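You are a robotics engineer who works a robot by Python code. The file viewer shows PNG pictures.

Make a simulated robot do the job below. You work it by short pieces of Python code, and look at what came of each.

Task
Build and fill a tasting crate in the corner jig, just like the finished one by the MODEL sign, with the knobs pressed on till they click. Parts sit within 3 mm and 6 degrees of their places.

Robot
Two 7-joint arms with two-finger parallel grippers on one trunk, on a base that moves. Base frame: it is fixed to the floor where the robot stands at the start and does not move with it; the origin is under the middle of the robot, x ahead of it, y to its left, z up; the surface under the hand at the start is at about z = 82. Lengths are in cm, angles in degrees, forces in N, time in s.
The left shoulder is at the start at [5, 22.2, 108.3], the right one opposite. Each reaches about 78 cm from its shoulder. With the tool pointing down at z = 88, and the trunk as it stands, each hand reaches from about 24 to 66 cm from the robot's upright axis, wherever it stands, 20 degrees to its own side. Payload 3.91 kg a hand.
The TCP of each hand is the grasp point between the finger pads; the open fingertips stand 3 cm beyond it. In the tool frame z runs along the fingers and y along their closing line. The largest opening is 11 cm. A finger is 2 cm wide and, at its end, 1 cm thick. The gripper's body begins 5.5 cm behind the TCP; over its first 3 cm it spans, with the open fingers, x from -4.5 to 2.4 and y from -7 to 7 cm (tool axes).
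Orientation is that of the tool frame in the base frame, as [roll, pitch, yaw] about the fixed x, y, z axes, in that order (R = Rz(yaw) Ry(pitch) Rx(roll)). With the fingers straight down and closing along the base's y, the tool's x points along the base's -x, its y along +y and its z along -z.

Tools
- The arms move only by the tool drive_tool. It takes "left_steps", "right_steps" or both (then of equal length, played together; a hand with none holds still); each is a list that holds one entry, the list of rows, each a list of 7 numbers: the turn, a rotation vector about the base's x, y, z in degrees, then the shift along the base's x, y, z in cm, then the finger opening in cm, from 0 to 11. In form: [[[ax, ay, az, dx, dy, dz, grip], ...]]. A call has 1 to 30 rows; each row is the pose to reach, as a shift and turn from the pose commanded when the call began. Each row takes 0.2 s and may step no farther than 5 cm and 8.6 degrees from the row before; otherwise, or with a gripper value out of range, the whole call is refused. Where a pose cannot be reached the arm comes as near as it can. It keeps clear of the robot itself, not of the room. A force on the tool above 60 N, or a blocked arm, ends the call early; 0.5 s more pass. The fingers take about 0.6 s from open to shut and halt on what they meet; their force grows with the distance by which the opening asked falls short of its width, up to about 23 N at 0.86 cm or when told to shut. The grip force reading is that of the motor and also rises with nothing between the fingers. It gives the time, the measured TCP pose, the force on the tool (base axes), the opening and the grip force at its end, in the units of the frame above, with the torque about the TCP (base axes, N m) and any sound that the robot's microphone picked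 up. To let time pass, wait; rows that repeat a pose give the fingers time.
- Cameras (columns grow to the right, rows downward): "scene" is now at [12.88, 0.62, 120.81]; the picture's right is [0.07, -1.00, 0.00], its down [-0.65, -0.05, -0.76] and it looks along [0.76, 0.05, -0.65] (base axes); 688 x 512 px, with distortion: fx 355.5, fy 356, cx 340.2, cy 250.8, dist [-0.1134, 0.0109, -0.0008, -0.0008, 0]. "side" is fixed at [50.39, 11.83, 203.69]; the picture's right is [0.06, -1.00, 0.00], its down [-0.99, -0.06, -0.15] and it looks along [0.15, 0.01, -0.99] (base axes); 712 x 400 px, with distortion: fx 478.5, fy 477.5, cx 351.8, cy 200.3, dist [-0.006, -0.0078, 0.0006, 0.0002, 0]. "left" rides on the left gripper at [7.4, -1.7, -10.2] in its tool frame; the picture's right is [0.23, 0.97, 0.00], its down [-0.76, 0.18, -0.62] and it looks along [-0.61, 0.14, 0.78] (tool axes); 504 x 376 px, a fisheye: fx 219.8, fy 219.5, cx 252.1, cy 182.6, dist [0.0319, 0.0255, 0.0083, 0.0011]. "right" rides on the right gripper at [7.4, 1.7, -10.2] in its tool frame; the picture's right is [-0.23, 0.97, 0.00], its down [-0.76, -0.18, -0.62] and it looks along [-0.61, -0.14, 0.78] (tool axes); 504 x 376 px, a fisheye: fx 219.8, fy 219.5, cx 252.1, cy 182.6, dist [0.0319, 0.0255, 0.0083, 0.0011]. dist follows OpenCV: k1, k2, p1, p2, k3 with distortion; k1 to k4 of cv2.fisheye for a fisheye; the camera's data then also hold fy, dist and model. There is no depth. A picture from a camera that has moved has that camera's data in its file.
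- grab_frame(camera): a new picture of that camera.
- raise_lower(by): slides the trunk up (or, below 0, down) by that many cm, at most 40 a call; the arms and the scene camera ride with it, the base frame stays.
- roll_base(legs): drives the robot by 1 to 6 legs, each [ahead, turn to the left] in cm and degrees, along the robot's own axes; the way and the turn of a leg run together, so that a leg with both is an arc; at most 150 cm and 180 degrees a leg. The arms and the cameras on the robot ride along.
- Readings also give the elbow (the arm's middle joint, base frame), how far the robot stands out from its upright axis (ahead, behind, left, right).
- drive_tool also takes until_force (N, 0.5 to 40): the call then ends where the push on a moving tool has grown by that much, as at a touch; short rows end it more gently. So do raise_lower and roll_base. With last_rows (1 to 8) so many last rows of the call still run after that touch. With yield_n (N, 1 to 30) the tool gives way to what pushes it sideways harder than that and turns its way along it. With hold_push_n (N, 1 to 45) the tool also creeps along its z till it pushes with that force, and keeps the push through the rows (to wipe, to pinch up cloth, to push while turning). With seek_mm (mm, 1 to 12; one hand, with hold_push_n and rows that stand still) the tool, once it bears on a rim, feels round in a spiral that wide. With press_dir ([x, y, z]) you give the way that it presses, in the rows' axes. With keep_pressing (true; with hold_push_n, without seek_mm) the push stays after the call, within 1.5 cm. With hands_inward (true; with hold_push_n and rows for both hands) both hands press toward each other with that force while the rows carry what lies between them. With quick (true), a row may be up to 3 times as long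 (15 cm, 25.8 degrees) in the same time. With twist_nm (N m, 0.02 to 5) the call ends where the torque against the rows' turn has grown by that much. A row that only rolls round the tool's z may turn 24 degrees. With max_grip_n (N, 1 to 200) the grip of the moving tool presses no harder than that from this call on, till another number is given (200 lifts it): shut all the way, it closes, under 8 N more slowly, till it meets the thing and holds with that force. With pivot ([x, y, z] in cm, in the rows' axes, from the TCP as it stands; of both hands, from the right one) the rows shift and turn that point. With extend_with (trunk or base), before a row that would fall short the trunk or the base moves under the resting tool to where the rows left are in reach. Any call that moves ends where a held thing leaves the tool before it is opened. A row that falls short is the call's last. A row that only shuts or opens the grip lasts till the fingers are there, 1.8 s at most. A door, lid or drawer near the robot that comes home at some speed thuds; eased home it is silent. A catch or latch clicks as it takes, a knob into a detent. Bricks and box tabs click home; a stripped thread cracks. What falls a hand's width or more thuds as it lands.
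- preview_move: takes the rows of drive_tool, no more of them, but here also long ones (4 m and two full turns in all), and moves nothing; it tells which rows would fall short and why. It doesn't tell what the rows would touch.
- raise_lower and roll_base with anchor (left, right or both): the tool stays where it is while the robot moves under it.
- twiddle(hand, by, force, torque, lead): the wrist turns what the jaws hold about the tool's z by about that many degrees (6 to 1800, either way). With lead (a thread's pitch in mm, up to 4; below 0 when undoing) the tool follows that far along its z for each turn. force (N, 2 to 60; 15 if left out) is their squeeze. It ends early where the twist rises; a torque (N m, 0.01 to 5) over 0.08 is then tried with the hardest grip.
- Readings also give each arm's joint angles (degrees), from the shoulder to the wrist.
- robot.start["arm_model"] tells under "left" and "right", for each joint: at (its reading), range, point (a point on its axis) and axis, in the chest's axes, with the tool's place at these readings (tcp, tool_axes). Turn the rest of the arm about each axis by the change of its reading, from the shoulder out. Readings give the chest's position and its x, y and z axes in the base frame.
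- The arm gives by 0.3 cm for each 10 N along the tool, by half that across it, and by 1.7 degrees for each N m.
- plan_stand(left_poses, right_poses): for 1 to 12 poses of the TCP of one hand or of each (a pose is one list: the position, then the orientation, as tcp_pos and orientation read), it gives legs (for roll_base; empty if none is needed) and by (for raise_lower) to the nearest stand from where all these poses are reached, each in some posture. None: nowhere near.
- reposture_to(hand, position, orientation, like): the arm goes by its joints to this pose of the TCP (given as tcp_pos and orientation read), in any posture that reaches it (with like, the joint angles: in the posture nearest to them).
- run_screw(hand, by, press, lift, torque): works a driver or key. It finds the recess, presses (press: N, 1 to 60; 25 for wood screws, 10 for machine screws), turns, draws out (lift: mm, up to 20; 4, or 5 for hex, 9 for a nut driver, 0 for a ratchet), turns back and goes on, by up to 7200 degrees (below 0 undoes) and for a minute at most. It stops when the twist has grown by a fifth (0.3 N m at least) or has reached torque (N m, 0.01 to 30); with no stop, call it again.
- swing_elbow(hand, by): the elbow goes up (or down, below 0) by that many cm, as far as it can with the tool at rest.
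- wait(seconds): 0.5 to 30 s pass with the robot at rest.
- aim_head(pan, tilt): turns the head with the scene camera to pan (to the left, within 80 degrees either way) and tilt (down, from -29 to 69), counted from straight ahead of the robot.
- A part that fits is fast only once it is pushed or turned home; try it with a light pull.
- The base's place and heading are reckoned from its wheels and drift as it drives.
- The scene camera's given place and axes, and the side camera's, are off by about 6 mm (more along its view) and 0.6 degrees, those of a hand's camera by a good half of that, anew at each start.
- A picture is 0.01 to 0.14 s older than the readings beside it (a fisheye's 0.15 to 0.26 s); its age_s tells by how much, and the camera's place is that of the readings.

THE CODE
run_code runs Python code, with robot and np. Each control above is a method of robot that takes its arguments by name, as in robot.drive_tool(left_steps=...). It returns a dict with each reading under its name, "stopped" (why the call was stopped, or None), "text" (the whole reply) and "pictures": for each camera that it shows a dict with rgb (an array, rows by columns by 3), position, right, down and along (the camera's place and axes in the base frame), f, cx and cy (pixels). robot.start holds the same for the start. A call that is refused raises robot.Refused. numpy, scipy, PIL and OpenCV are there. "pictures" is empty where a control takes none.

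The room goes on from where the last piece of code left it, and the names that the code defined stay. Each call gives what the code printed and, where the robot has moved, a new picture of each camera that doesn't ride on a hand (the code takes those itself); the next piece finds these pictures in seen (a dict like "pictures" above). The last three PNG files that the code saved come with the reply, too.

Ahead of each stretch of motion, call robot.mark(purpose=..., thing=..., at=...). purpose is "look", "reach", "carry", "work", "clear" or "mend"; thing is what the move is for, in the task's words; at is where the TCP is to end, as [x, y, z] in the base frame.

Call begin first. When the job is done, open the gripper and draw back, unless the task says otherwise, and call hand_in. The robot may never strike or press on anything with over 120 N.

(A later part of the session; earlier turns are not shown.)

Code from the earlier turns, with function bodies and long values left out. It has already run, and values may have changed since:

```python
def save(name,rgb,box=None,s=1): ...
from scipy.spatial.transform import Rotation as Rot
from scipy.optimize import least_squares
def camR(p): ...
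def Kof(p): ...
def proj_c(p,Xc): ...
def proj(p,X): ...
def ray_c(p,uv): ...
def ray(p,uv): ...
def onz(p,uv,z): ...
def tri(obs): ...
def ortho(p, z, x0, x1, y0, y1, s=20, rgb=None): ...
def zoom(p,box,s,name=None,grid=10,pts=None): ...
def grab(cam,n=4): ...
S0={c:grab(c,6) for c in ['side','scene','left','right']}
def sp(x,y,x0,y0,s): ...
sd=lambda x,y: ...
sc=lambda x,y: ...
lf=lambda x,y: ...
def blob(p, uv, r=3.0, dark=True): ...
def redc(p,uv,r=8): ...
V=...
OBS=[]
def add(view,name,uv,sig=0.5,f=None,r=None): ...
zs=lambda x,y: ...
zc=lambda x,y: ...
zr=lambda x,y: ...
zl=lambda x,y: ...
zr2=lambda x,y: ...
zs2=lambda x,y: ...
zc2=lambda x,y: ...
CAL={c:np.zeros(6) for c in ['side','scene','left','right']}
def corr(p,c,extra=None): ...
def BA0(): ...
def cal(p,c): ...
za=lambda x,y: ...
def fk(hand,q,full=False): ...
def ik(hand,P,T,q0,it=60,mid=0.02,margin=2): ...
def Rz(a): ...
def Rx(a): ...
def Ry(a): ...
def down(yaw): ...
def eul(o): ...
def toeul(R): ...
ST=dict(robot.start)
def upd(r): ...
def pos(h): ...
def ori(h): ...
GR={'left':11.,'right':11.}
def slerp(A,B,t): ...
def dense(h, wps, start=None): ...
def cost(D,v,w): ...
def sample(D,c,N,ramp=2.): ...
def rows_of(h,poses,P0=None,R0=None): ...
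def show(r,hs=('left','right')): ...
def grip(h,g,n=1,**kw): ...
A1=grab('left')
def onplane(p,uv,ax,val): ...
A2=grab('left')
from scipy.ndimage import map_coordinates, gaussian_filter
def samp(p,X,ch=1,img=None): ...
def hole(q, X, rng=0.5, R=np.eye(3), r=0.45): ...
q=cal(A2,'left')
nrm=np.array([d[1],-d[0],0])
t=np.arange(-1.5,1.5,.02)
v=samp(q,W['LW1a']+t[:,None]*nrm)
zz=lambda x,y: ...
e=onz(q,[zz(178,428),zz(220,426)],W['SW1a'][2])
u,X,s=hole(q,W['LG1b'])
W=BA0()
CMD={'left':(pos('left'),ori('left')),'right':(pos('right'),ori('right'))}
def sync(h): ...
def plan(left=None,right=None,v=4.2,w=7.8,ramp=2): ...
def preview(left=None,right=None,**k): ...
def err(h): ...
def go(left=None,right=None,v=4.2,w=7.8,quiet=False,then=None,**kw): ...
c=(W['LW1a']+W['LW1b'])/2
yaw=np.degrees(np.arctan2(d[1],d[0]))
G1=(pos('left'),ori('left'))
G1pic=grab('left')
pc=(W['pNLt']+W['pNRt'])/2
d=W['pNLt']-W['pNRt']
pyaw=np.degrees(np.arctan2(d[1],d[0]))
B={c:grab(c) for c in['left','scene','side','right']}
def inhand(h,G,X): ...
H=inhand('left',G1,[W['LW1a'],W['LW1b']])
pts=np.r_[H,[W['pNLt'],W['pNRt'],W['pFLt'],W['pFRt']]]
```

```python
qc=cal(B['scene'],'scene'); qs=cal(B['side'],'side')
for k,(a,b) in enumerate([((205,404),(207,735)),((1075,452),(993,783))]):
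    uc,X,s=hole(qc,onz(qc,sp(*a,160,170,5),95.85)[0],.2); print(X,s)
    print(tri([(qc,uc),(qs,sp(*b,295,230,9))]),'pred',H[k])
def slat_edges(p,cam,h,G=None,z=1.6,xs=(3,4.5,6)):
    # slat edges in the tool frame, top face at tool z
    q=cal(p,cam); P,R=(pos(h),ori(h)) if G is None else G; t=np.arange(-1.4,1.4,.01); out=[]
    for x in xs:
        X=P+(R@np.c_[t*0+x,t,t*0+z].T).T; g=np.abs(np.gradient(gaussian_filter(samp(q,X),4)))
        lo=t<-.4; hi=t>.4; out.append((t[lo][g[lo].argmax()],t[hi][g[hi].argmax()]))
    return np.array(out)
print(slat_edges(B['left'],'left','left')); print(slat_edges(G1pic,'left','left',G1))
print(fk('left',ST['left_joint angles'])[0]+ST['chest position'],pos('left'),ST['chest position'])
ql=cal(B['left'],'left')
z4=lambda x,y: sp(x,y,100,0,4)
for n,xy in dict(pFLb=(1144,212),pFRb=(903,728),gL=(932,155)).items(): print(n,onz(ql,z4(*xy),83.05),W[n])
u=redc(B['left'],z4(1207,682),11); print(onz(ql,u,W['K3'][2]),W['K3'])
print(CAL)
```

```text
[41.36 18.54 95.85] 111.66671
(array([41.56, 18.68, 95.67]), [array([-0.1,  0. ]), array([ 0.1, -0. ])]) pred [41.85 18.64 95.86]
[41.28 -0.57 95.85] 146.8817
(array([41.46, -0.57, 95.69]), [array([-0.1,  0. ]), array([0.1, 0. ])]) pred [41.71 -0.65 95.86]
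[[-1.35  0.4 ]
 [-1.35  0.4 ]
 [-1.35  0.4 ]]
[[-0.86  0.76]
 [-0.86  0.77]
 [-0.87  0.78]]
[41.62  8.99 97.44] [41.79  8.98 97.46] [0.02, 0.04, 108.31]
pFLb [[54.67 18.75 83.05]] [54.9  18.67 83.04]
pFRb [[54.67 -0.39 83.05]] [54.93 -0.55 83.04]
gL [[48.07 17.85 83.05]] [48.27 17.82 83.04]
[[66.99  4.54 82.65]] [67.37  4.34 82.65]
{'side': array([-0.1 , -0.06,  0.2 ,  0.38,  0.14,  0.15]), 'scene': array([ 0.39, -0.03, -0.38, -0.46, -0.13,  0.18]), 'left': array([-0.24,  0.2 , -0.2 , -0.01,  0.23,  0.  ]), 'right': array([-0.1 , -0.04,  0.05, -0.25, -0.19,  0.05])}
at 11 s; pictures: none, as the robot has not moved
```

```python
p0=CMD['left'][0].copy(); tgt=p0+[.17,.03,0]
r=go([((tgt[0],tgt[1],97.1),None,None,.1,.25),((tgt[0],tgt[1],95.5),None,None,.1,.5),((tgt[0],tgt[1],86.5),None,None)],v=.9,until_force=6)
```

```text
t 16.7 stopped: stopped in row 17 (left hand): the force on the tool changed by as much as was asked; the commanded pose now lies on the row's line, as far along as the tool got
  left [42.01, 9.1, 87.12] [-179.7, -0.3, 89.7] F [-0.4, 0.7, 0.3] T [0.05, -0.04, 0.03] w 1.52 23.0 q [107.3, 26.7, -115.6, 103.5, 101.8, -70.2, -19.1] el [31.5, 34.0, 115.77]
  >> left joints allow a turn about the tool's z of: [150.0, -200.0] | stopped in row 17 (left hand): the force on the tool changed by as much as was asked; the commanded pose now lies on the row's line, as far along as the tool got
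  err left [0. 0. 0.] [0. 0. 0.]
at 17 s; pictures: scene, side
```

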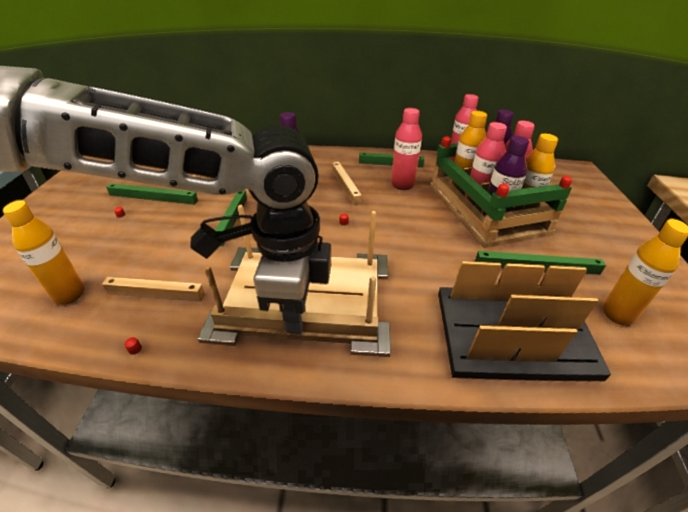

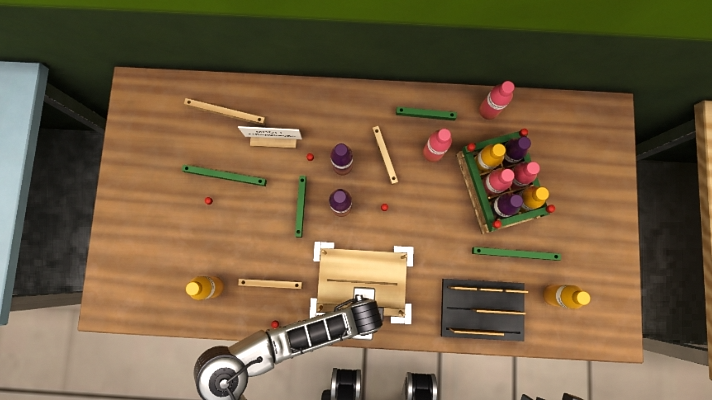

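```python
B2={c:grab(c) for c in['left','scene']}; G2=(pos('left'),ori('left'))
robot.mark(purpose='clear',thing='long wooden slat',at=[42,9.1,92])
def release(h,g,wps,**k):
    pl=plan(**{h:[(w[0],w[1],g if w[2] is None else w[2])+tuple(w[3:]) for w in wps]},**k) if False else None
    old=GR[h]; GR[h]=g; pl=plan(**{h:wps},**k)[h]; pl=[(CMD[h][0],CMD[h][1],g)]+pl
    N=len(pl); nc=int(np.ceil(N/30)); cuts=np.linspace(0,N,nc+1).round().astype(int)
    for a,b in zip(cuts[:-1],cuts[1:]):
        r=upd(robot.drive_tool(**{h+'_steps':[rows_of(h,pl[a:b],*CMD[h])]})); CMD[h]=pl[b-1][:2]; GR[h]=float(pl[b-1][2])
        if r['stopped']: sync(h); break
    show(r,[h]); print('  err',*err(h)); return r
r=release('left',3.4,[((42,9.1,92),down(90),None)],v=3)
def base_state(r): print({k:r[k] for k in['robot x, y, heading','stands out','chest position','chest axes','trunk travel left (down, up)','head pan, tilt']})
base_state(r)
robot.mark(purpose='reach',thing='far long wooden slat',at=[90.4,47.2,85.5])
c0=np.array(ST['chest position'])
r=upd(robot.raise_lower(by=15)); show(r); base_state(r)
for h in CMD: CMD[h]=(CMD[h][0]+[0,0,15],CMD[h][1]); print(h,err(h))
A3=grab('left'); zoom(A3,(0,0,504,260),2.6,'a.png',20)
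```

```text
t 18.4 stopped: None
  left [41.92, 9.09, 92.14] [179.7, 0.1, 90.1] F [0.3, 0.4, 0.1] T [0.01, 0.03, -0.03] w 3.4 0.0 q [111.7, 28.4, -111.4, 104.1, 106.1, -75.4, -19.7] el [30.45, 34.81, 117.64]
  >> left joints allow a turn about the tool's z of: [150.0, -210.0]
  err [-0.08 -0.01  0.14] [-0.1 -0.3  0.1]
{'robot x, y, heading': [-0.03, -0.08, 0.1], 'stands out': [47.4, 29.3, 41.3, 54.2], 'chest position': [0.02, 0.04, 108.34], 'chest axes': [[1.0, 0.0, 0.0], [0.0, 1.0, 0.0], [0.0, 0.0, 1.0]], 'trunk travel left (down, up)': [-32.5, 15.7], 'head pan, tilt': [4.0, 40.6]}
t 20.8 stopped: None
  left [41.84, 9.01, 106.87] [179.7, 0.1, 90.1] F [0.5, -0.4, -0.8] T [-0.01, 0.0, -0.02] w 3.4 0.1 q [112.4, 28.1, -112.0, 104.1, 106.8, -75.0, -19.9] el [30.22, 34.81, 132.3]
  right [27.83, -25.09, 128.0] [179.6, -0.1, 164.8] F [0.8, 1.2, 0.5] T [0.01, -0.02, -0.01] w 7.01 0.1 q [132.0, 63.2, -84.8, 119.0, -49.6, 115.3, -98.6] el [16.56, -47.98, 133.35]
{'robot x, y, heading': [-0.03, -0.08, 0.1], 'stands out': [47.5, 29.3, 41.2, 54.2], 'chest position': [-0.11, 0.07, 123.18], 'chest axes': [[1.0, 0.0, -0.0001], [0.0, 1.0, 0.0], [0.0001, 0.0, 1.0]], 'trunk travel left (down, up)': [-47.5, 0.7], 'head pan, tilt': [4.0, 40.6]}
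left (array([-0.16, -0.09, -0.13]), array([-0.1, -0.3,  0.1]))
right (array([-0.07, -0.07, -0.03]), array([0.03, 0.1 , 0.  ]))
at 21 s; pictures: scene, side, a.png
```

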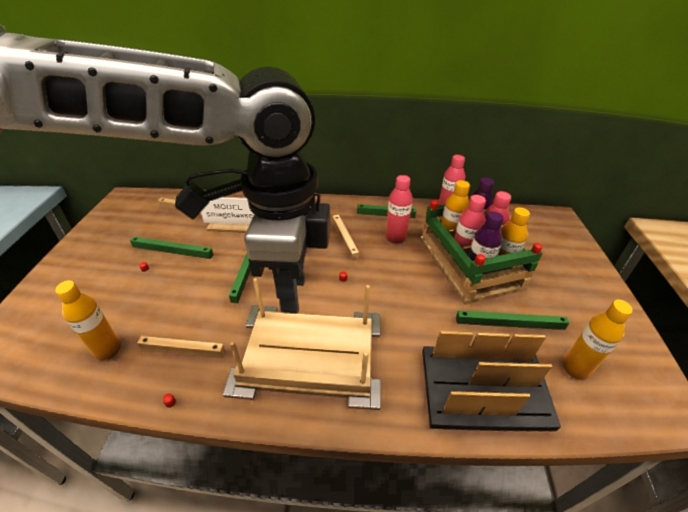

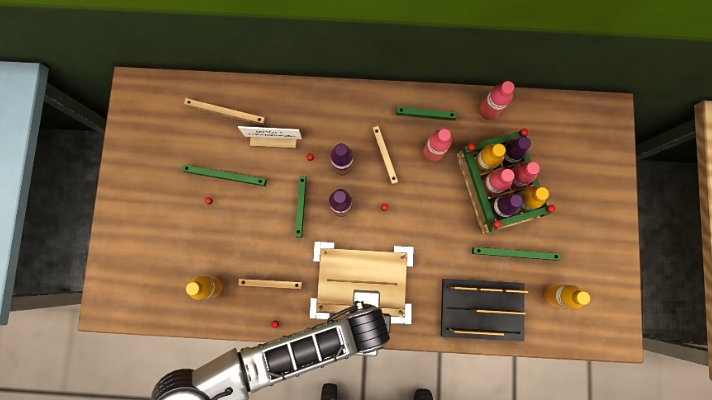

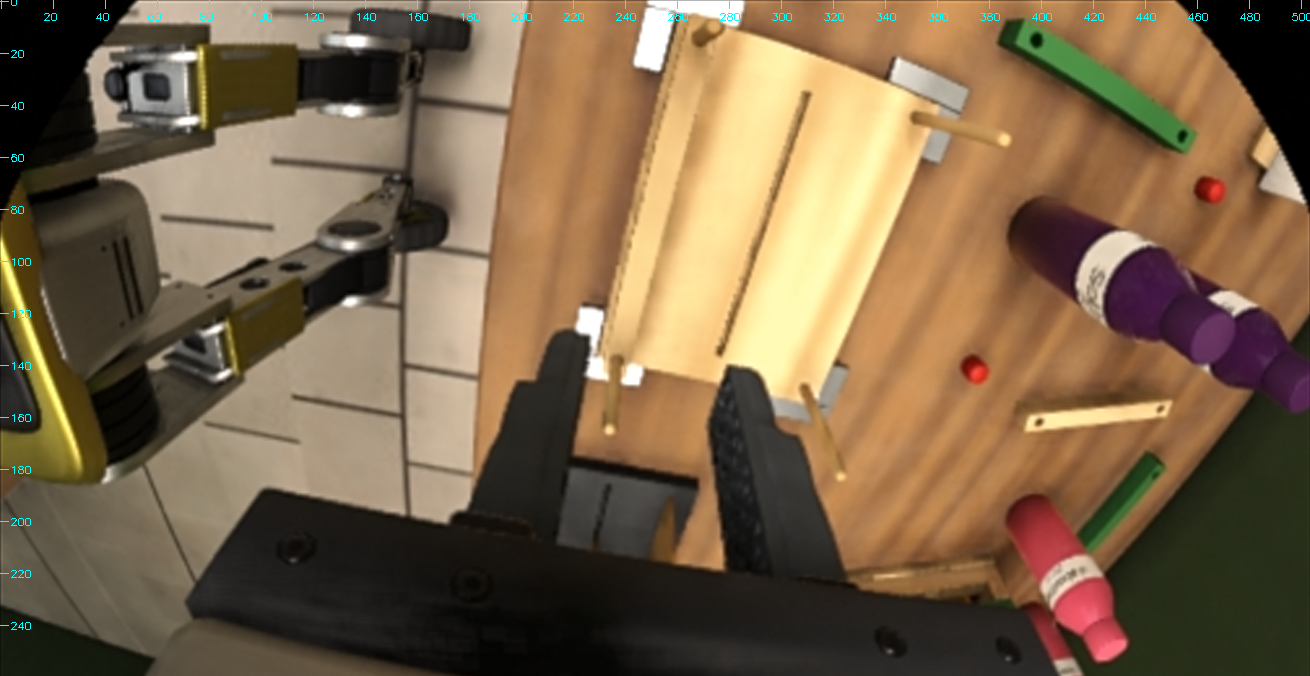

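```python
q3=cal(A3,'left'); z3=lambda x,y: sp(x,y,0,0,2.6); qs=cal(seen['side'],'side')
print(q3['position'])
for n,xy,ys in [('knee R in',(354,229),(-7,-8,-9)),('knee R front',(392,229),(-7,-8,-9)),('knee L in front',(401,108),(7,8,9)),('knee L out front',(404,42),(15,16)),('wheel R front',(447,225),(-18,-20,-22)),('wheel L front',(470,32),(18,19,20)),('ankle R',(400,182),(-12,-14)),('shin R front',(408,195),(-8,-10,-12)),('box',(158,290),(-5,0)),('pelvis',(105,470),(-12,-14)),('thigh R',(235,320),(-9,)),('thigh R',(300,285),(-9,))]:
    print(n,[onplane(q3,z3(*xy),1,y)[0] for y in ys])
print('wheel fronts',tri([(qs,(330,383)),(q3,z3(470,32))]),tri([(qs,(423,388)),(q3,z3(447,225))]))
q2=cal(B['left'],'left')
for n,xy,ys in [('old wheel L front',(287,45),(18,19,20)),('old wheel L back',(87,40),(18,19,20)),('old wheel R back',(86,370),(-18,-20)),('old knee',(230,388),(-8,))]: print(n,[onplane(q2,z4(*xy),1,y)[0] for y in ys])
zoom(A3,(90,0,200,130),8,'a.png',10)
zoom(seen['side'],(300,360,460,400),7,'b.png',10)
for x in [70,74,78,82,86]:
    r=robot.plan_stand(left_poses=[[x,22,95,180,0,180]],right_poses=[[x,-22,95,180,0,180]]); print(x,r['text'].replace('\n','; '))
```

```text
[ 39.95  16.05 117.2 ]
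knee R in [array([ 7.29, -7.  , 50.26]), array([ 5.87, -8.  , 47.36]), array([ 4.45, -9.  , 44.45])]
knee R front [array([11.7 , -7.  , 48.35]), array([10.47, -8.  , 45.37]), array([ 9.25, -9.  , 42.38])]
knee L in front [array([ 7.95,  7.  , 38.6 ]), array([11.48,  8.  , 47.29]), array([15.02,  9.  , 55.98])]
knee L out front [array([-43.87,  15.  , -85.76]), array([ 36.08,  16.  , 107.84])]
wheel R front [array([  6.78, -18.  ,   8.21]), array([  4.84, -20.  ,   1.81]), array([  2.89, -22.  ,  -4.59])]
wheel L front [array([13.46, 18.  , 29.95]), array([ -0.12,  19.  , -14.76]), array([-13.69,  20.  , -59.46])]
ankle R [array([ -5.73, -12.  ,   2.75]), array([ -8.99, -14.  ,  -5.41])]
shin R front [array([ 5.51, -8.  , 27.11]), array([  2.64, -10.  ,  19.62]), array([ -0.22, -12.  ,  12.13])]
box [array([ 0.34, -5.  , 77.44]), array([ 9.75,  0.  , 86.89])]
pelvis [array([  5.36, -12.  ,  92.8 ]), array([  2.89, -14.  ,  91.06])]
thigh R [array([ 5.73, -9.  , 73.82])]
thigh R [array([ 7.64, -9.  , 64.45])]
wheel fronts (array([ 8.31, 18.08, 12.84]), [array([-0.8,  0.1]), array([-0. ,  0.7])]) (array([  7.05, -18.24,   7.95]), [array([-0.5,  0.9]), array([0.6, 0.4])])
old wheel L front [array([20.12, 18.  , 52.05]), array([10.43, 19.  , 24.66]), array([ 0.74, 20.  , -2.74])]
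old wheel L back [array([-3.78, 18.  , 33.46]), array([-25.23,  19.  ,  -3.08]), array([-46.67,  20.  , -39.62])]
old wheel R back [array([-15.21, -18.  ,  13.63]), array([-18.45, -20.  ,   8.09])]
old knee [array([14.13, -8.  , 41.31])]
70 legs: None; by: None
74 legs: None; by: None
78 legs: None; by: None
82 legs: None; by: None
86 legs: None; by: None
at 21 s; pictures: scene, side, a.png, b.png
```

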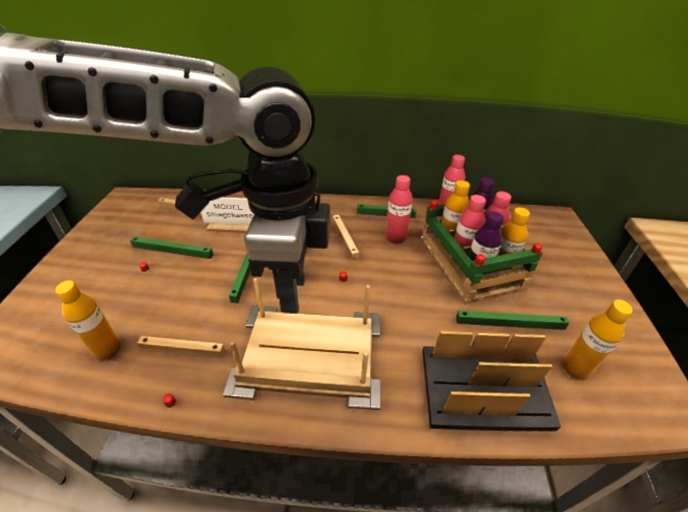

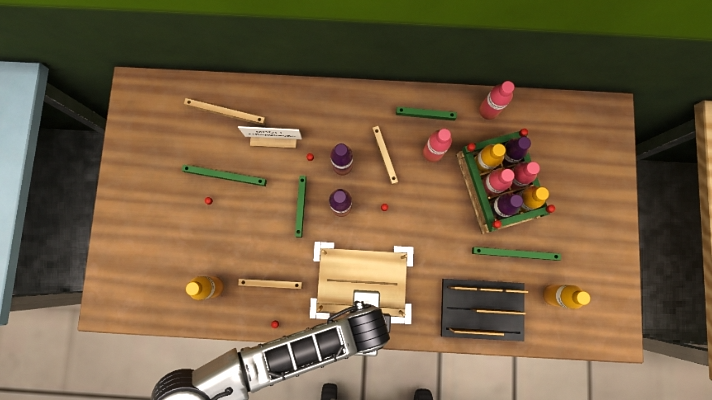

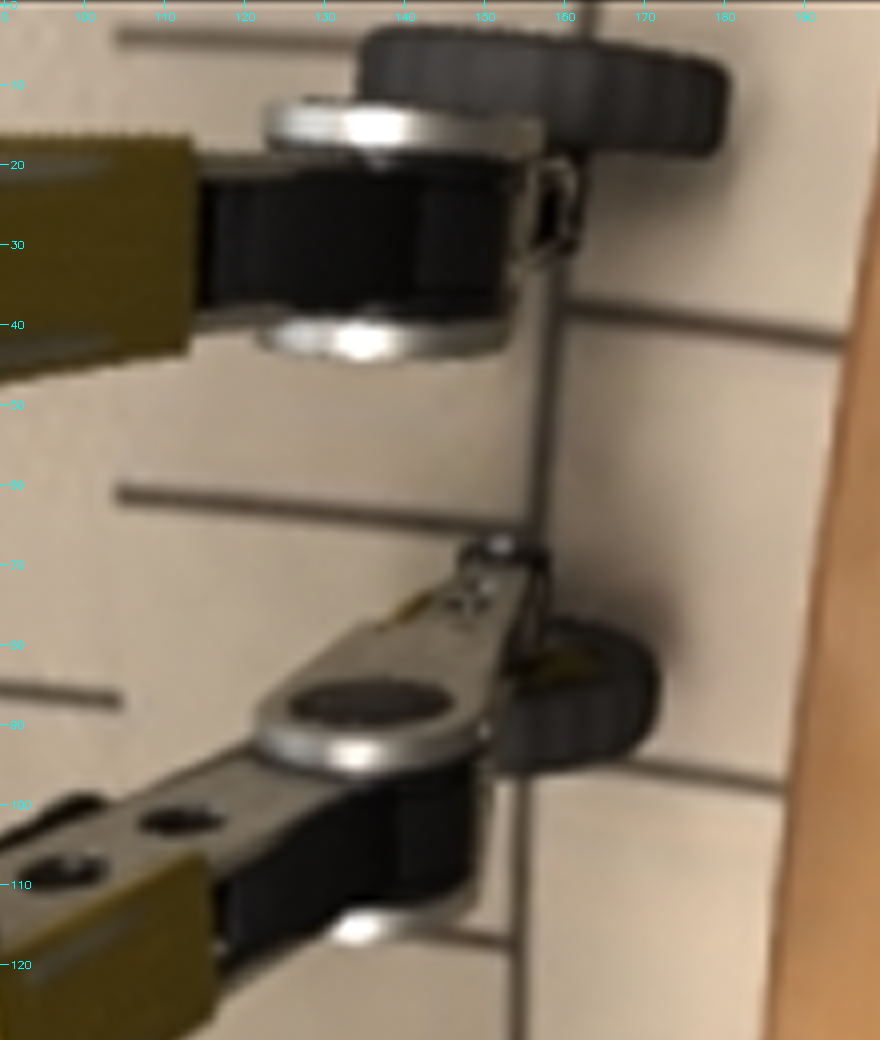

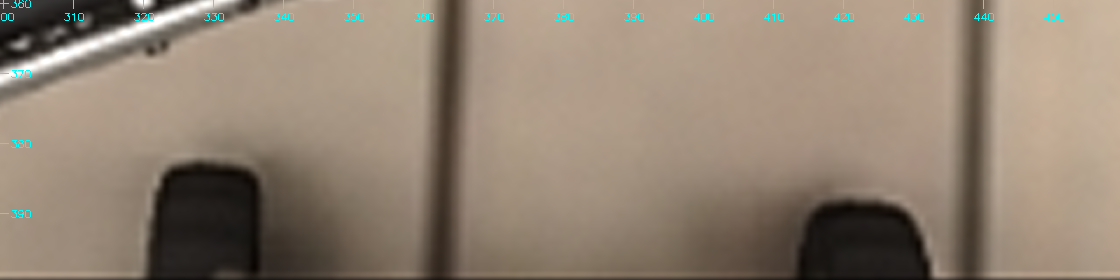

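```python
zoom(B['left'],(0,0,200,260),4,'a.png',20)
zoom(B2['left'],(0,0,200,300),4,'b.png',20)
zoom(A3,(0,0,120,220),5,'c.png',20)
```

```text
at 21 s; pictures: a.png, b.png, c.png
```

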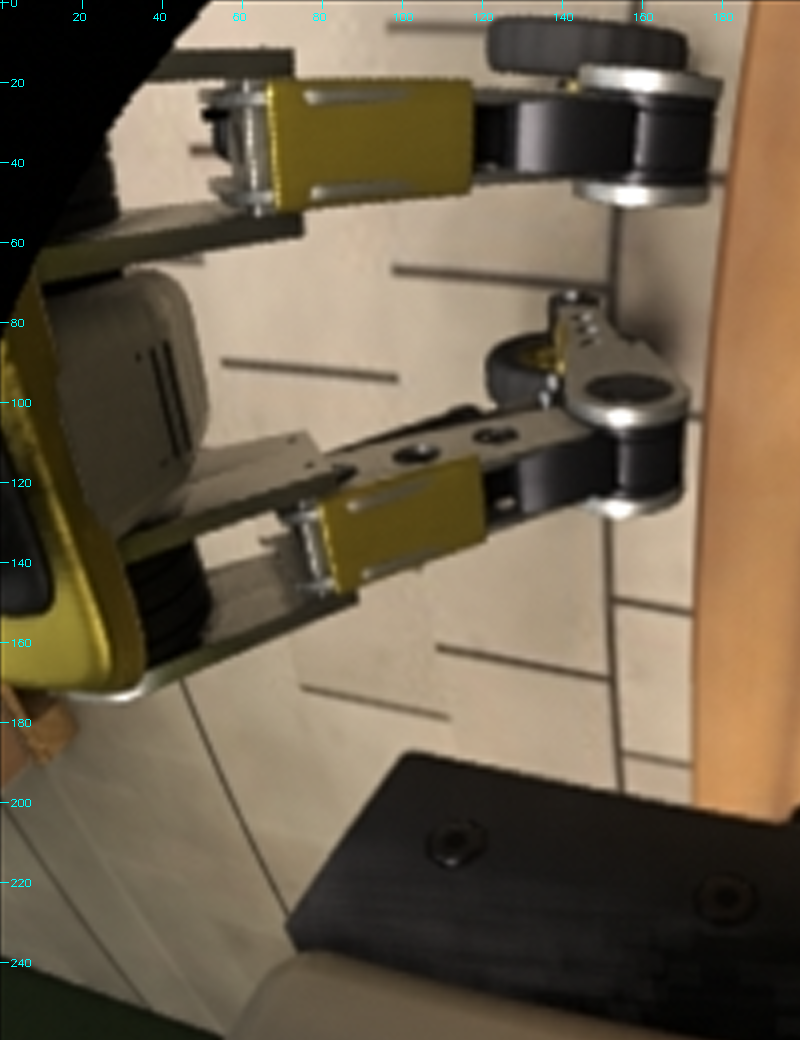

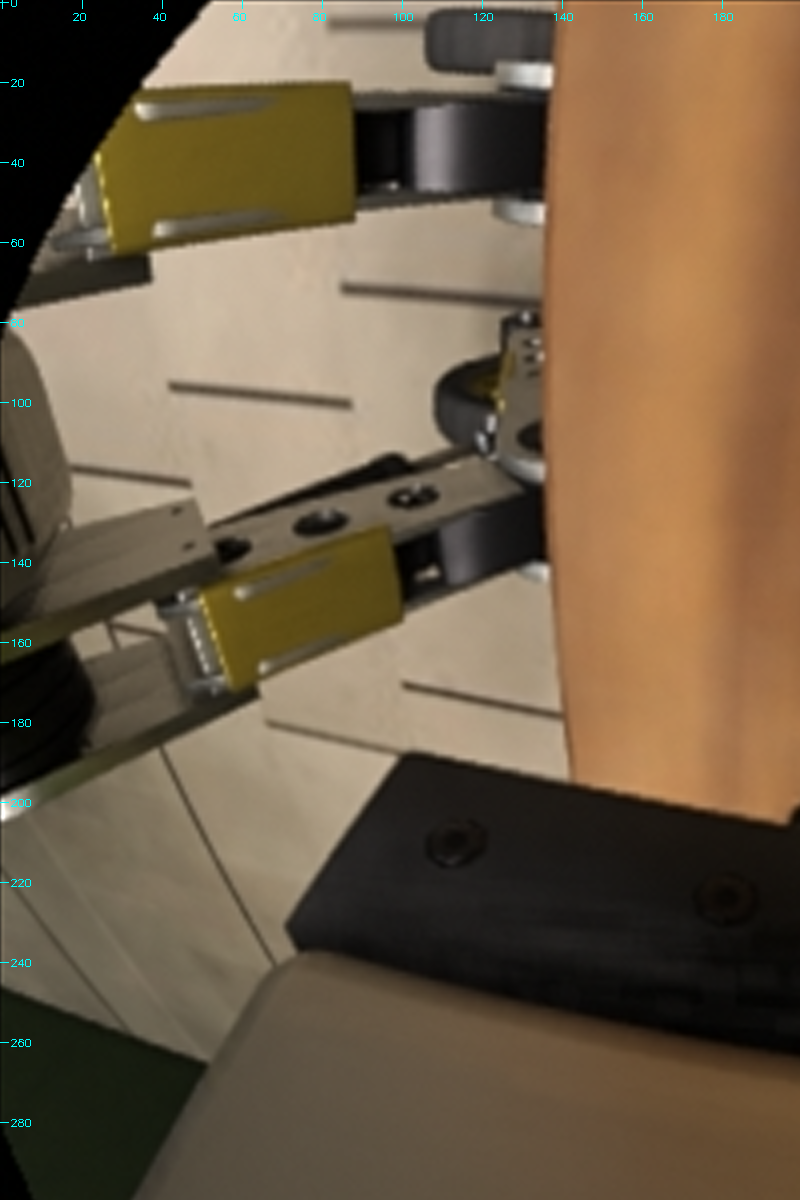

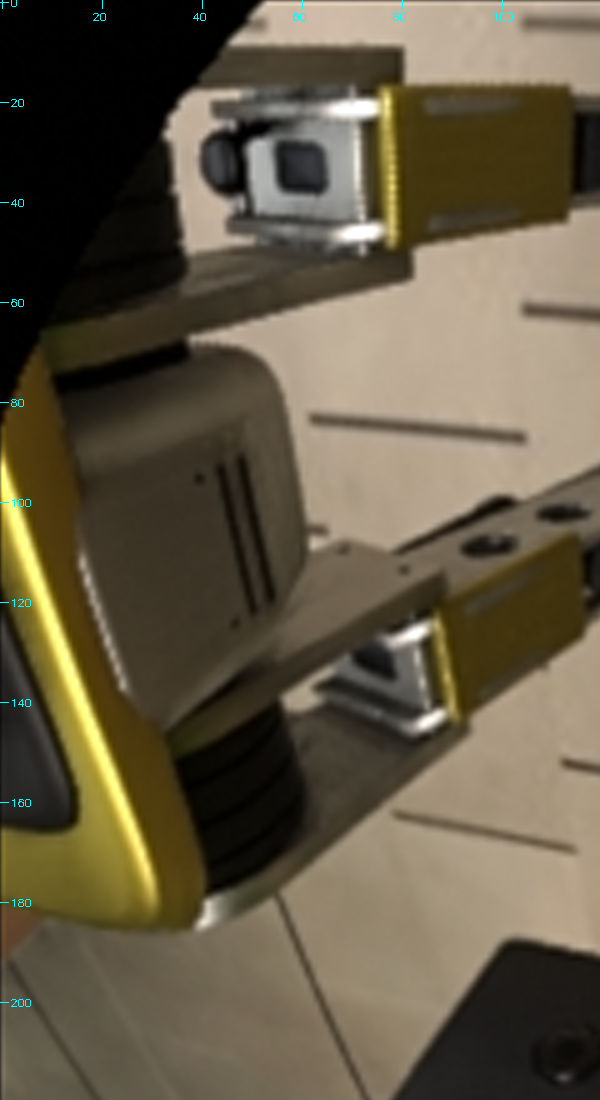

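```python
def symtri(q,uL,uR):
    f=lambda X: np.r_[proj(q,X)[0]-uL,proj(q,X*[1,-1,1])[0]-uR]
    s=least_squares(f,np.array([0,15,70.])); return s.x,s.fun
z_=lambda x,y,s: sp(x,y,0,0,s)
print('low outer plate',symtri(q2,z_(294,49,4),z_(357,603,4)))
print('low inner plate',symtri(q2,z_(303,236,4),z_(330,469,4)))
print('high outer plate',symtri(q3,z_(402,47,5),z_(468,732,5)))
print('high inner plate',symtri(q3,z_(412,278,5),z_(445,571,5)))
print('high cover top out',symtri(q3,z_(383,85,5),z_(456,726,5)))
print('high cover low out',symtri(q3,z_(570,85,5),z_(587,634,5)))
print('low cover top out',symtri(q2,z_(270,80,4),z_(337,594,4)))
print('low cover low out',symtri(q2,z_(472,80,4),z_(487,539,4)))
qa=cal(A1,'left'); print('hip centre low',[onplane(qa,lf(190,157),1,y)[0] for y in(16.5,17,17.5)], 'rim',onplane(qa,lf(135,160),1,17)[0])
print('hip R rim high',onplane(q3,z_(205,925,5),1,-17)[0],' low',onplane(q2,z_(120,700,4),1,-17)[0])
```

```text
low outer plate (array([ 2.98, 16.62, 64.4 ]), array([-0.3 ,  0.01,  0.4 , -0.09]))
low inner plate (array([ 2.82,  6.98, 64.42]), array([-0.26,  0.02,  0.3 , -0.05]))
high outer plate (array([ 4.71, 16.46, 72.78]), array([-0.22,  0.  ,  0.29, -0.06]))
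high inner plate (array([ 5.08,  6.99, 73.14]), array([ 0.19, -0.01, -0.22,  0.03]))
high cover top out (array([ 5.21, 15.  , 74.54]), array([ 0.17, -0.01, -0.22,  0.04]))
high cover low out (array([ 7.03, 14.95, 63.31]), array([ 0.2 ,  0.01, -0.25,  0.02]))
low cover top out (array([ 2.62, 15.13, 65.85]), array([-0.19,  0.01,  0.25, -0.06]))
low cover low out (array([ 8.86, 15.11, 56.36]), array([ 0.23,  0.01, -0.29,  0.03]))
hip centre low [array([-9.23, 16.5 , 73.87]), array([-8.39, 17.  , 74.98]), array([-7.55, 17.5 , 76.09])] rim [-10.79  17.    79.84]
hip R rim high [  0.33 -17.    89.59]  low [ -6.75 -17.    77.55]
at 21 s; pictures: none, as the robot has not moved
```

```python
def chest():
    return np.array(ST['chest position'],float),np.array(ST['chest axes'],float).T
def base_pose():
    x,y,h=ST['robot x, y, heading']; return np.array([x,y,0.]),Rz(h)
def ride(fn,anchor=(),dz=0,**kw):
    p0,R0=base_pose(); r=upd(fn(**kw)); p1,R1=base_pose()
    for h in CMD:
        if h not in anchor: CMD[h]=(p1+R1@R0.T@(CMD[h][0]-p0)+[0,0,dz],R1@R0.T@CMD[h][1])
    show(r); base_state(r)
    for h in CMD: print('  err',h,*err(h))
    return r
robot.mark(purpose='reach',thing='far long wooden slat',at=[90.4,47.2,85.5])
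r=ride(robot.raise_lower,anchor=('left',),dz=-11,**{'by':-11}) if False else None
r=upd(robot.raise_lower(by=-11,anchor='left')); CMD['right']=(CMD['right'][0]+[0,0,-11],CMD['right'][1]); show(r); base_state(r); print(err('left'),err('right'))
r=ride(robot.roll_base,legs=[[21.2,89.9],[7.5,0]])
```

```text
t 23.0 stopped: None
  left [41.82, 9.04, 107.13] [179.7, 0.1, 90.1] F [-0.2, -0.2, -0.2] T [-0.01, -0.03, -0.02] w 3.4 0.1 q [121.9, 28.2, -105.0, 98.2, 117.5, -87.2, -24.1] el [28.38, 34.8, 126.28]
  right [27.82, -25.09, 117.14] [179.6, 0.0, 164.9] F [-0.3, 0.3, -0.4] T [-0.02, 0.01, 0.01] w 7.01 0.0 q [131.7, 63.4, -84.8, 119.5, -49.9, 115.0, -98.5] el [15.97, -47.95, 122.6]
{'robot x, y, heading': [-0.03, -0.08, 0.1], 'stands out': [47.5, 29.3, 41.1, 54.2], 'chest position': [-0.05, -0.02, 112.5], 'chest axes': [[1.0, 0.0, 0.0001], [0.0, 1.0, 0.0], [-0.0001, 0.0, 1.0]], 'trunk travel left (down, up)': [-36.5, 11.7], 'head pan, tilt': [4.0, 40.6]}
(array([-0.18, -0.06,  0.13]), array([-0.1, -0.3,  0.1])) (array([-0.08, -0.07,  0.11]), array([ 0. , -0. ,  0.1]))
t 29.3 stopped: stopped in leg 1: the robot was blocked (the scanner: something stands in the base's way); the commanded pose is now the measured one
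  left [38.41, 30.85, 106.91] [179.7, 0.2, 120.5] F [0.0, -0.5, 0.0] T [-0.02, -0.03, -0.01] w 3.4 0.1 q [121.8, 28.2, -104.9, 98.3, 117.4, -87.2, -24.0] el [13.85, 46.12, 126.46]
  right [43.64, -5.69, 117.06] [179.8, 0.1, -164.7] F [-0.4, 0.9, -0.2] T [-0.02, 0.01, -0.01] w 7.01 0.0 q [131.5, 63.5, -84.8, 119.6, -49.9, 115.0, -98.5] el [44.92, -31.31, 122.49]
  >> stops so far: 1 | stopped in leg 1: the robot was blocked (the scanner: something stands in the base's way); the commanded pose is now the measured one
{'robot x, y, heading': [6.96, 1.96, 30.3], 'stands out': [47.4, 29.3, 41.1, 54.3], 'chest position': [6.92, 1.78, 112.58], 'chest axes': [[0.8628, 0.5056, 0.0], [-0.5056, 0.8628, 0.0], [0.0, 0.0, 1.0]], 'trunk travel left (down, up)': [-36.7, 11.5], 'head pan, tilt': [4.0, 40.6]}
  err left [-0.26 -0.19 -0.09] [-0.02 -0.36  0.3 ]
  err right [-0.   -0.14  0.03] [-0.17 -0.15  0.3 ]
at 29 s; pictures: scene, side
```

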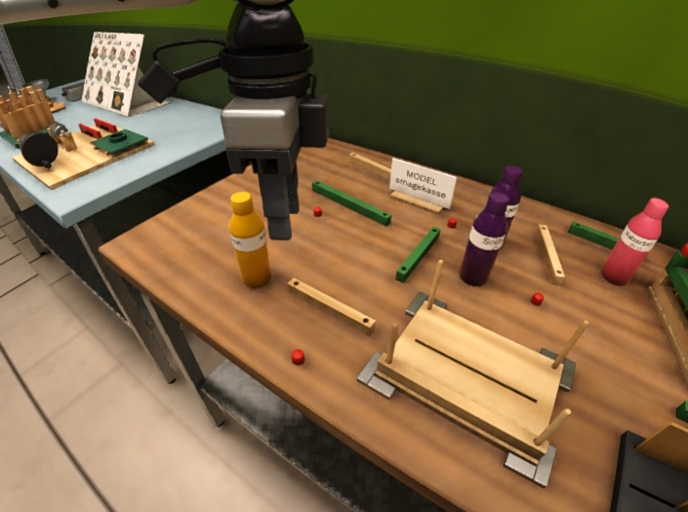

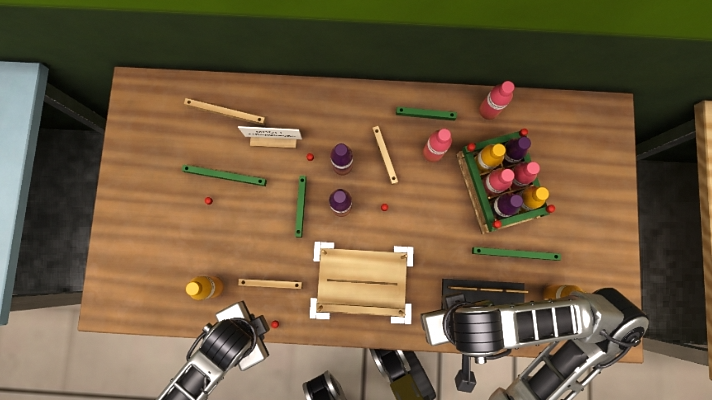

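```python
def endpose(legs,start=None):
    x,y,h=ST['robot x, y, heading'] if start is None else start
    for a,t in legs:
        if abs(t)<1e-6: x+=a*np.cos(np.radians(h)); y+=a*np.sin(np.radians(h))
        else:
            R_=a/np.radians(t); x+=R_*(np.sin(np.radians(h+t))-np.sin(np.radians(h))); y-=R_*(np.cos(np.radians(h+t))-np.cos(np.radians(h)))
        h+=t
    return np.round([x,y,h],1)
for hand in['right','left']:
  for x in [74,78,81,84,87,90]:
    for y in [-10,45]:
        r=robot.plan_stand(**{hand+'_poses':[[x,y,87,180,0,90]]})
        print(hand,x,y,r['legs'],r['by'],endpose(r['legs']) if r['legs'] is not None else '')
```

```text
right 74 -10 [[0.0, 45.0], [-10.61, 0.0], [0.0, -15.0]] 0.0 [ 4.3 -8.3 60.3]
right 74 45 [[0.0, 63.4], [33.54, 0.0], [0.0, -3.4]] 0.0 [ 4.8 35.4 90.3]
right 78 -10 [[0.0, 45.0], [-10.61, 0.0], [0.0, -15.0]] 0.0 [ 4.3 -8.3 60.3]
right 78 45 [[0.0, 63.4], [33.54, 0.0], [0.0, -3.4]] 0.0 [ 4.8 35.4 90.3]
right 81 -10 [[0.0, 45.0], [-10.61, 0.0], [0.0, -15.0]] 0.0 [ 4.3 -8.3 60.3]
right 81 45 [[0.0, 63.4], [33.54, 0.0], [0.0, -3.4]] 0.0 [ 4.8 35.4 90.3]
right 84 -10 None None 
right 84 45 None None 
right 87 -10 None None 
right 87 45 None None 
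right 90 -10 None None 
right 90 45 None None 
left 74 -10 [[0.0, 45.0], [-10.61, 0.0], [0.0, -135.0]] 0.0 [  4.3  -8.3 -59.7]
left 74 45 [[0.0, 63.4], [33.54, 0.0], [0.0, -153.4]] 0.0 [  4.8  35.4 -59.7]
left 78 -10 [[0.0, 45.0], [-10.61, 0.0], [0.0, -135.0]] 0.0 [  4.3  -8.3 -59.7]
left 78 45 [[0.0, 63.4], [33.54, 0.0], [0.0, -153.4]] 0.0 [  4.8  35.4 -59.7]
left 81 -10 [[0.0, -38.7], [144.07, 0.0], [0.0, 98.7]] 0.0 [149.5 -19.1  90.3]
left 81 45 [[0.0, 63.4], [33.54, 0.0], [0.0, -153.4]] 0.0 [  4.8  35.4 -59.7]
left 84 -10 [[0.0, -38.7], [144.07, 0.0], [0.0, 98.7]] 0.0 [149.5 -19.1  90.3]
left 84 45 None None 
left 87 -10 [[0.0, -38.7], [144.07, 0.0], [0.0, 68.7]] 0.0 [149.5 -19.1  60.3]
left 87 45 None None 
left 90 -10 [[0.0, -38.7], [144.07, 0.0], [0.0, 68.7]] 0.0 [149.5 -19.1  60.3]
left 90 45 None None
at 29 s; pictures: scene, side
```

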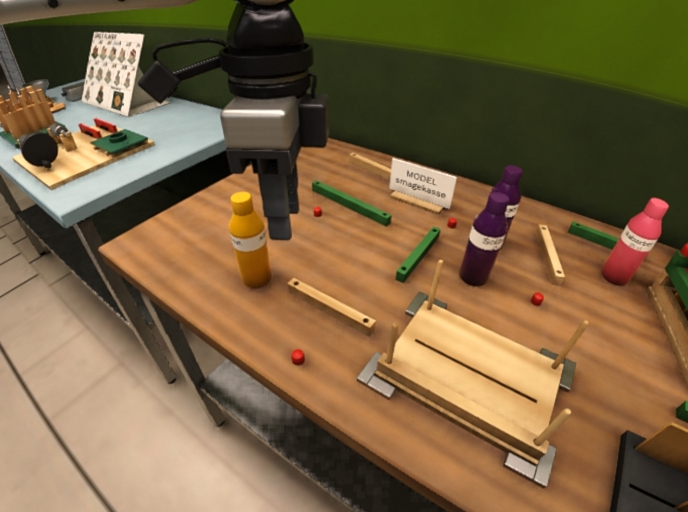

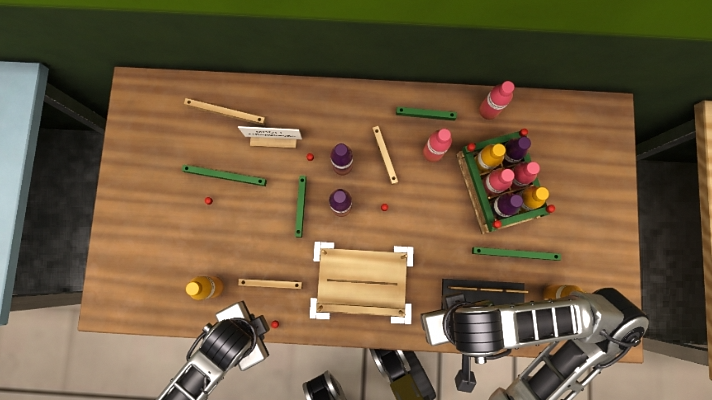

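```python
# TW: rigid map from the readings' frame to the measured world frame
TW=[np.eye(3),np.zeros(3)]
def toW(P): return np.asarray(P)@TW[0].T+TW[1]
def toB(P): return (np.asarray(P)-TW[1])@TW[0]
def wcam(p,c,T=None):
    T=TW if T is None else T; q=cal(p,c); R=T[0]@camR(q); q['position']=T[0]@q['position']+T[1]; q['right'],q['down'],q['along']=R.T; return q
def inpic(p,u,m=8): h,w=p['rgb'].shape[:2]; return m<u[0]<w-m and m<u[1]<h-m
def pnp(p,c,obs,full=False):
    # planar correction (x,y,yaw) of the base; full: also height and tilt
    b=base_pose()[0]
    def T(x):
        R=Rot.from_euler('xyz',[x[4],x[5],x[2]],degrees=True).as_matrix(); cc=b+[0,0,115]; return [R,cc-R@cc+np.array([x[0],x[1],x[3]])]
    X=np.array([o[0] for o in obs]); U=np.array([o[1] for o in obs])
    f=lambda x: np.r_[((proj(wcam(p,c,T(x)),X)-U)/.3).ravel(),x[3]/.15,x[4:]/.1]
    s=least_squares(f,np.zeros(6),loss='soft_l1'); e=proj(wcam(p,c,T(s.x)),X)-U
    return s.x,T(s.x),e
GONE={'LW1'}
def scene_obs(p,rng=.9,c='scene'):
    q=wcam(p,c); obs=[]
    for n in W:
        if n[:2] in('LW','SW','LG','SG') and n[:3] not in GONE:
            if not inpic(p,proj(q,W[n])[0]) or np.linalg.norm(W[n]-q['position'])>80: continue
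            u,X,s=hole(q,W[n],rng)
            if s>(45 if n[1]=='W' else 14): obs.append((W[n],u,n))
        if n[0]=='K' and n not in GONE:
            u=proj(q,W[n])[0]
            if not inpic(p,u,16): continue
            r_=int(1.6*p['f']/np.linalg.norm(W[n]-q['position']))+2
            with np.errstate(all='ignore'):
                u=redc(p,u,r_)
                if np.isfinite(u).all(): obs.append((W[n],redc(p,u,r_-1),n))
    return obs
p=grab('scene'); obs=scene_obs(p); x,T,e=pnp(p,'scene',obs); print(x,[(o[2],k.round(1)) for o,k in zip(obs,e)])
print('true base',T[0]@base_pose()[0]+T[1],ST['robot x, y, heading'][2]+x[2])
print('thing behind',ray(q2,z_(40,730,4)),onz(q2,z_(40,730,4),0),onz(q2,z_(40,730,4),45))
```

```text
[-0.19  0.04  0.06 -0.02  0.02 -0.03] [('K1', array([ 0., -0.])), ('K2', array([-0. , -0.2])), ('K3', array([-0.3, -0.2])), ('K4', array([ 0. , -0.1])), ('LG1b', array([-0.,  0.])), ('SG1a', array([ 0. , -0.1])), ('SG1b', array([0.5, 0.1])), ('SW1a', array([-0. ,  0.2])), ('SW1b', array([-0. ,  0.1])), ('SW2a', array([0. , 0.1]))]
true base [ 6.82  2.05 -0.02] 30.356146785885265
thing behind [[-0.76 -0.5  -0.4 ]] [[-163.3  -118.56    0.  ]] [[-78.48 -62.39  45.  ]]
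at 29 s; pictures: none, as the robot has not moved
```

```python
TW[:]=[Rz(x[2]),T[1]*0]; b=base_pose()[0]; TW[1]=b+[x[0],x[1],0]-TW[0]@b
def lean(yaw,roll=0,along=0):
    # along>0: wrist moves toward the tool's +x; roll>0: wrist moves toward the tool's +y
    return down(yaw)@Ry(-along)@Rx(roll)
def gp(c,R,d=2.0):
    # TCP such that the point d beyond it is at c
    return np.array(c,float)-R[:,2]*d
def wrist(P,R): return P-19*R[:,2]
def tryat(stand,hand,seq,zc=None,prev=True):
    x,y,h=stand; zc=ST['chest position'][2] if zc is None else zc; C=np.array([x,y,zc]); Rs=Rz(h); c0,R0=chest()
    sh=C+Rs@np.array([5,22.22*(1 if hand=='left' else -1),0]); rows=[]; q=np.array(ST[hand+'_joint angles'])
    for n,P,R in seq:
        Pc=Rs.T@(P-C); Rc=Rs.T@R; q,e,a=ik(hand,Pc,Rc,q,150)
        print('  %-8s d=%.1f'%(n,np.linalg.norm(wrist(P,R)-sh)),'ik',round(e,2),round(a,1),q.round(0),'elbow',(C+Rs@fk(hand,q,True)[2][3]).round(0))
        rows.append((c0+R0@Pc,R0@Rc,3))
    if prev: print(robot.preview_move(**{hand+'_steps':[rows_of(hand,rows,*CMD[hand])]})['text'])
def slat(n):
    a,b=W[n+'a'],W[n+'b']; d=b-a; return (a+b)/2-[0,0,.45],np.degrees(np.arctan2(d[1],d[0]))%180
def up(P,z): return np.array([P[0],P[1],z])
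print(lean(80,10)[:,2],lean(80,0,10)[:,2])
c,y=slat('LW2'); R=lean(y,-11); P=gp(c,R); c1,y1=slat('SW1'); P1_=gp(c1,down(90)); 
seq=[('LW2 up',up(P,97),R),('LW2',P,R),('LW2 up',up(P,97)-[3,0,0],R),('far up',np.array([54.9,9,98]),down(90)),('far',np.array([54.9,9,87]),down(90)),('far up',np.array([54.9,9,98]),down(90)),('SW1 up',up(P1_,98),down(90)),('SW1',P1_,down(90)),('SW1 up',up(P1_,98),down(90)),('left up',np.array([48.3,18.7,98]),down(0)),('left',np.array([48.3,18.7,89]),down(0))]
for zc in(112.5,109): tryat((6.5,49,-90),'left',seq,zc)
qs=cal(S0['side'],'side'); print('sign top',onz(qs,[sd(312,186),sd(556,197)],90.3))
```

```text
[-0.17  0.03 -0.98] [-0.03 -0.17 -0.98]
  LW2 up   d=57.9 ik 0.0 0.0 [103. 106. -72.  26.  62. -89. -93.] elbow [ 58.  50. 112.]
  LW2      d=58.4 ik 0.0 0.0 [ 132.  107. -112.   18.   70.  -74.  -96.] elbow [ 58.  49. 107.]
  LW2 up   d=54.9 ik 0.0 0.0 [104. 117. -80.  49.  68. -92. -82.] elbow [ 56.  56. 110.]
  far up   d=43.9 ik 0.0 0.0 [ 113.   81. -108.   91.   94.  -95.   10.] elbow [ 58.  38. 115.]
  far      d=44.2 ik 0.0 0.0 [ 101.   80. -115.   90.   92.  -76.   10.] elbow [ 58.  37. 113.]
  far up   d=43.9 ik 0.0 0.0 [ 113.   81. -108.   91.   94.  -95.   10.] elbow [ 58.  38. 115.]
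  SW1 up   d=22.2 ik 0.36 0.9 [ 116.  123.  -94.  142.   97. -113.   21.] elbow [ 55.  57. 106.]
  SW1      d=23.1 ik 0.0 0.0 [ 110.  129. -123.  141.   69.  -90.   16.] elbow [ 53.  60. 106.]
  SW1 up   d=22.2 ik 0.36 0.9 [ 115.  123.  -93.  142.   97. -112.   21.] elbow [ 55.  57. 106.]
  left up  d=32.3 ik 0.0 0.0 [ 115.   97. -104.  121.   93. -101.  -65.] elbow [ 59.  45. 111.]
  left     d=32.3 ik 0.0 0.0 [ 107.   97. -115.  121.   84.  -84.  -65.] elbow [ 58.  46. 111.]
left hand would fall short: row 7, 8, 9 (row 7: joint 4 at its end (1 is at the shoulder); short by 0.4 cm and 0.0 degrees; another posture of the arm reaches the last pose; with extend_with the robot looks for a place from which the rows are in reach)
  LW2 up   d=58.2 ik 0.0 0.0 [ 84. 104. -56.  22.  65. -91. -95.] elbow [ 58.  49. 111.]
  LW2      d=58.0 ik 0.0 0.0 [ 117.  108. -102.   25.   75.  -78.  -93.] elbow [ 58.  50. 105.]
  LW2 up   d=55.3 ik 0.0 0.0 [ 95. 116. -71.  47.  71. -94. -83.] elbow [ 56.  55. 109.]
  far up   d=44.4 ik 0.0 0.0 [ 104.   80.  -91.   89.   92. -103.   10.] elbow [ 58.  37. 111.]
  far      d=43.8 ik 0.0 0.0 [ 92.  81. -98.  91.  90. -84.  10.] elbow [ 58.  38. 109.]
  far up   d=44.4 ik 0.0 0.0 [ 104.   80.  -91.   89.   92. -103.   10.] elbow [ 58.  37. 111.]
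  SW1 up   d=23.2 ik 0.0 0.0 [ 108.  120.  -80.  141.  105. -113.   24.] elbow [ 56.  57. 105.]
  SW1      d=22.2 ik 0.37 1.0 [ 101.  126. -109.  142.   79.  -90.   18.] elbow [ 54.  59. 105.]
  SW1 up   d=23.2 ik 0.0 0.0 [ 108.  120.  -80.  141.  105. -113.   24.] elbow [ 56.  57. 105.]
  left up  d=33.0 ik 0.0 0.0 [ 107.   95.  -90.  119.   98. -106.  -64.] elbow [ 59.  44. 109.]
  left     d=32.0 ik 0.0 0.0 [  99.   97. -100.  122.   88.  -89.  -65.] elbow [ 58.  46. 108.]
left hand would fall short: row 8, 9 (row 8: joint 4 at its end (1 is at the shoulder); short by 9.4 cm and 0.0 degrees; another posture of the arm reaches the last pose; with extend_with the robot looks for a place from which the rows are in reach)
sign top [[84.41 41.56 90.3 ]
 [84.51 26.54 90.3 ]]
at 29 s; pictures: scene, side
```

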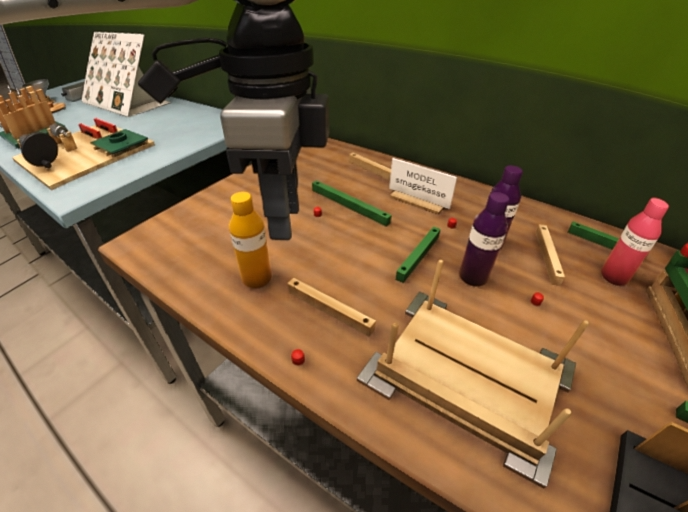

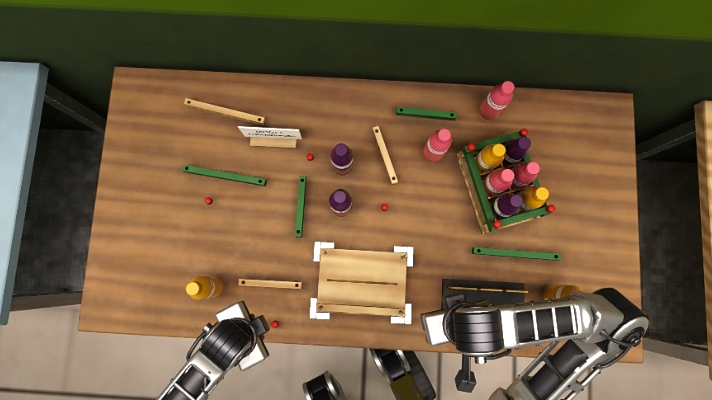

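```python
sync('left'); sync('right')
robot.mark(purpose='reach',thing='far long wooden slat',at=[90.4,47.2,85.5])
r=ride(robot.roll_base,legs=[[-0.3,-119.9]])
r=upd(robot.aim_head(pan=78,tilt=42))
def locate(p=None,rng=.9,apply=True,extra=None):
    p=grab('scene') if p is None else p; obs=scene_obs(p,rng)+(extra or [])
    for it in range(3):
        x,T,e=pnp(p,'scene',obs); ok=np.abs(e).max(1)<1.2
        if ok.all(): break
        k=np.abs(e).max(1).argmax(); print('drop',obs[k][2],e[k]); obs.pop(k)
    print('corr',x,'rms',np.sqrt((e**2).mean()).round(2),[o[2] for o in obs]); b=base_pose()[0]
    if apply: TW[0]=Rz(x[2]); TW[1]=b+[x[0],x[1],0]-TW[0]@b
    print('true base',b[:2]+x[:2],ST['robot x, y, heading'][2]+x[2]); return p,T
p,T=locate(apply=False)
```

```text
t 34.6 stopped: None
  left [16.67, -39.48, 106.98] [179.7, 0.1, 1.7] F [0.2, 0.6, 0.5] T [0.0, -0.04, 0.03] w 3.4 0.0 q [121.8, 28.1, -104.9, 98.3, 117.4, -87.2, -24.0] el [42.02, -25.19, 126.39]
  right [-17.81, -26.31, 117.11] [179.6, 0.0, 76.4] F [0.1, 0.5, -0.3] T [0.02, -0.02, -0.01] w 7.01 0.1 q [131.5, 63.6, -84.7, 119.6, -49.9, 115.0, -98.5] el [-40.82, -15.43, 122.59]
  >> stops so far: 1
{'robot x, y, heading': [6.85, 2.21, -88.5], 'stands out': [47.4, 29.3, 41.0, 54.3], 'chest position': [6.55, 2.15, 112.6], 'chest axes': [[0.0273, -0.9996, 0.0005], [0.9996, 0.0273, 0.0], [0.0, 0.0005, 1.0]], 'trunk travel left (down, up)': [-36.7, 11.5], 'head pan, tilt': [4.0, 40.6]}
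  err left [-0.35 -0.21  0.07] [ 0.  -0.1  0. ]
  err right [-0.29 -0.06  0.05] [ 0.05 -0.22 -0.1 ]
corr [ 0.09 -0.11  0.57  0.02 -0.04  0.05] rms 0.24 ['K1', 'K4', 'LG2b', 'SG1a', 'SG1b', 'SW1a', 'SW1b']
true base [6.94 2.09] -87.93423525990991
at 36 s; pictures: scene, side
```

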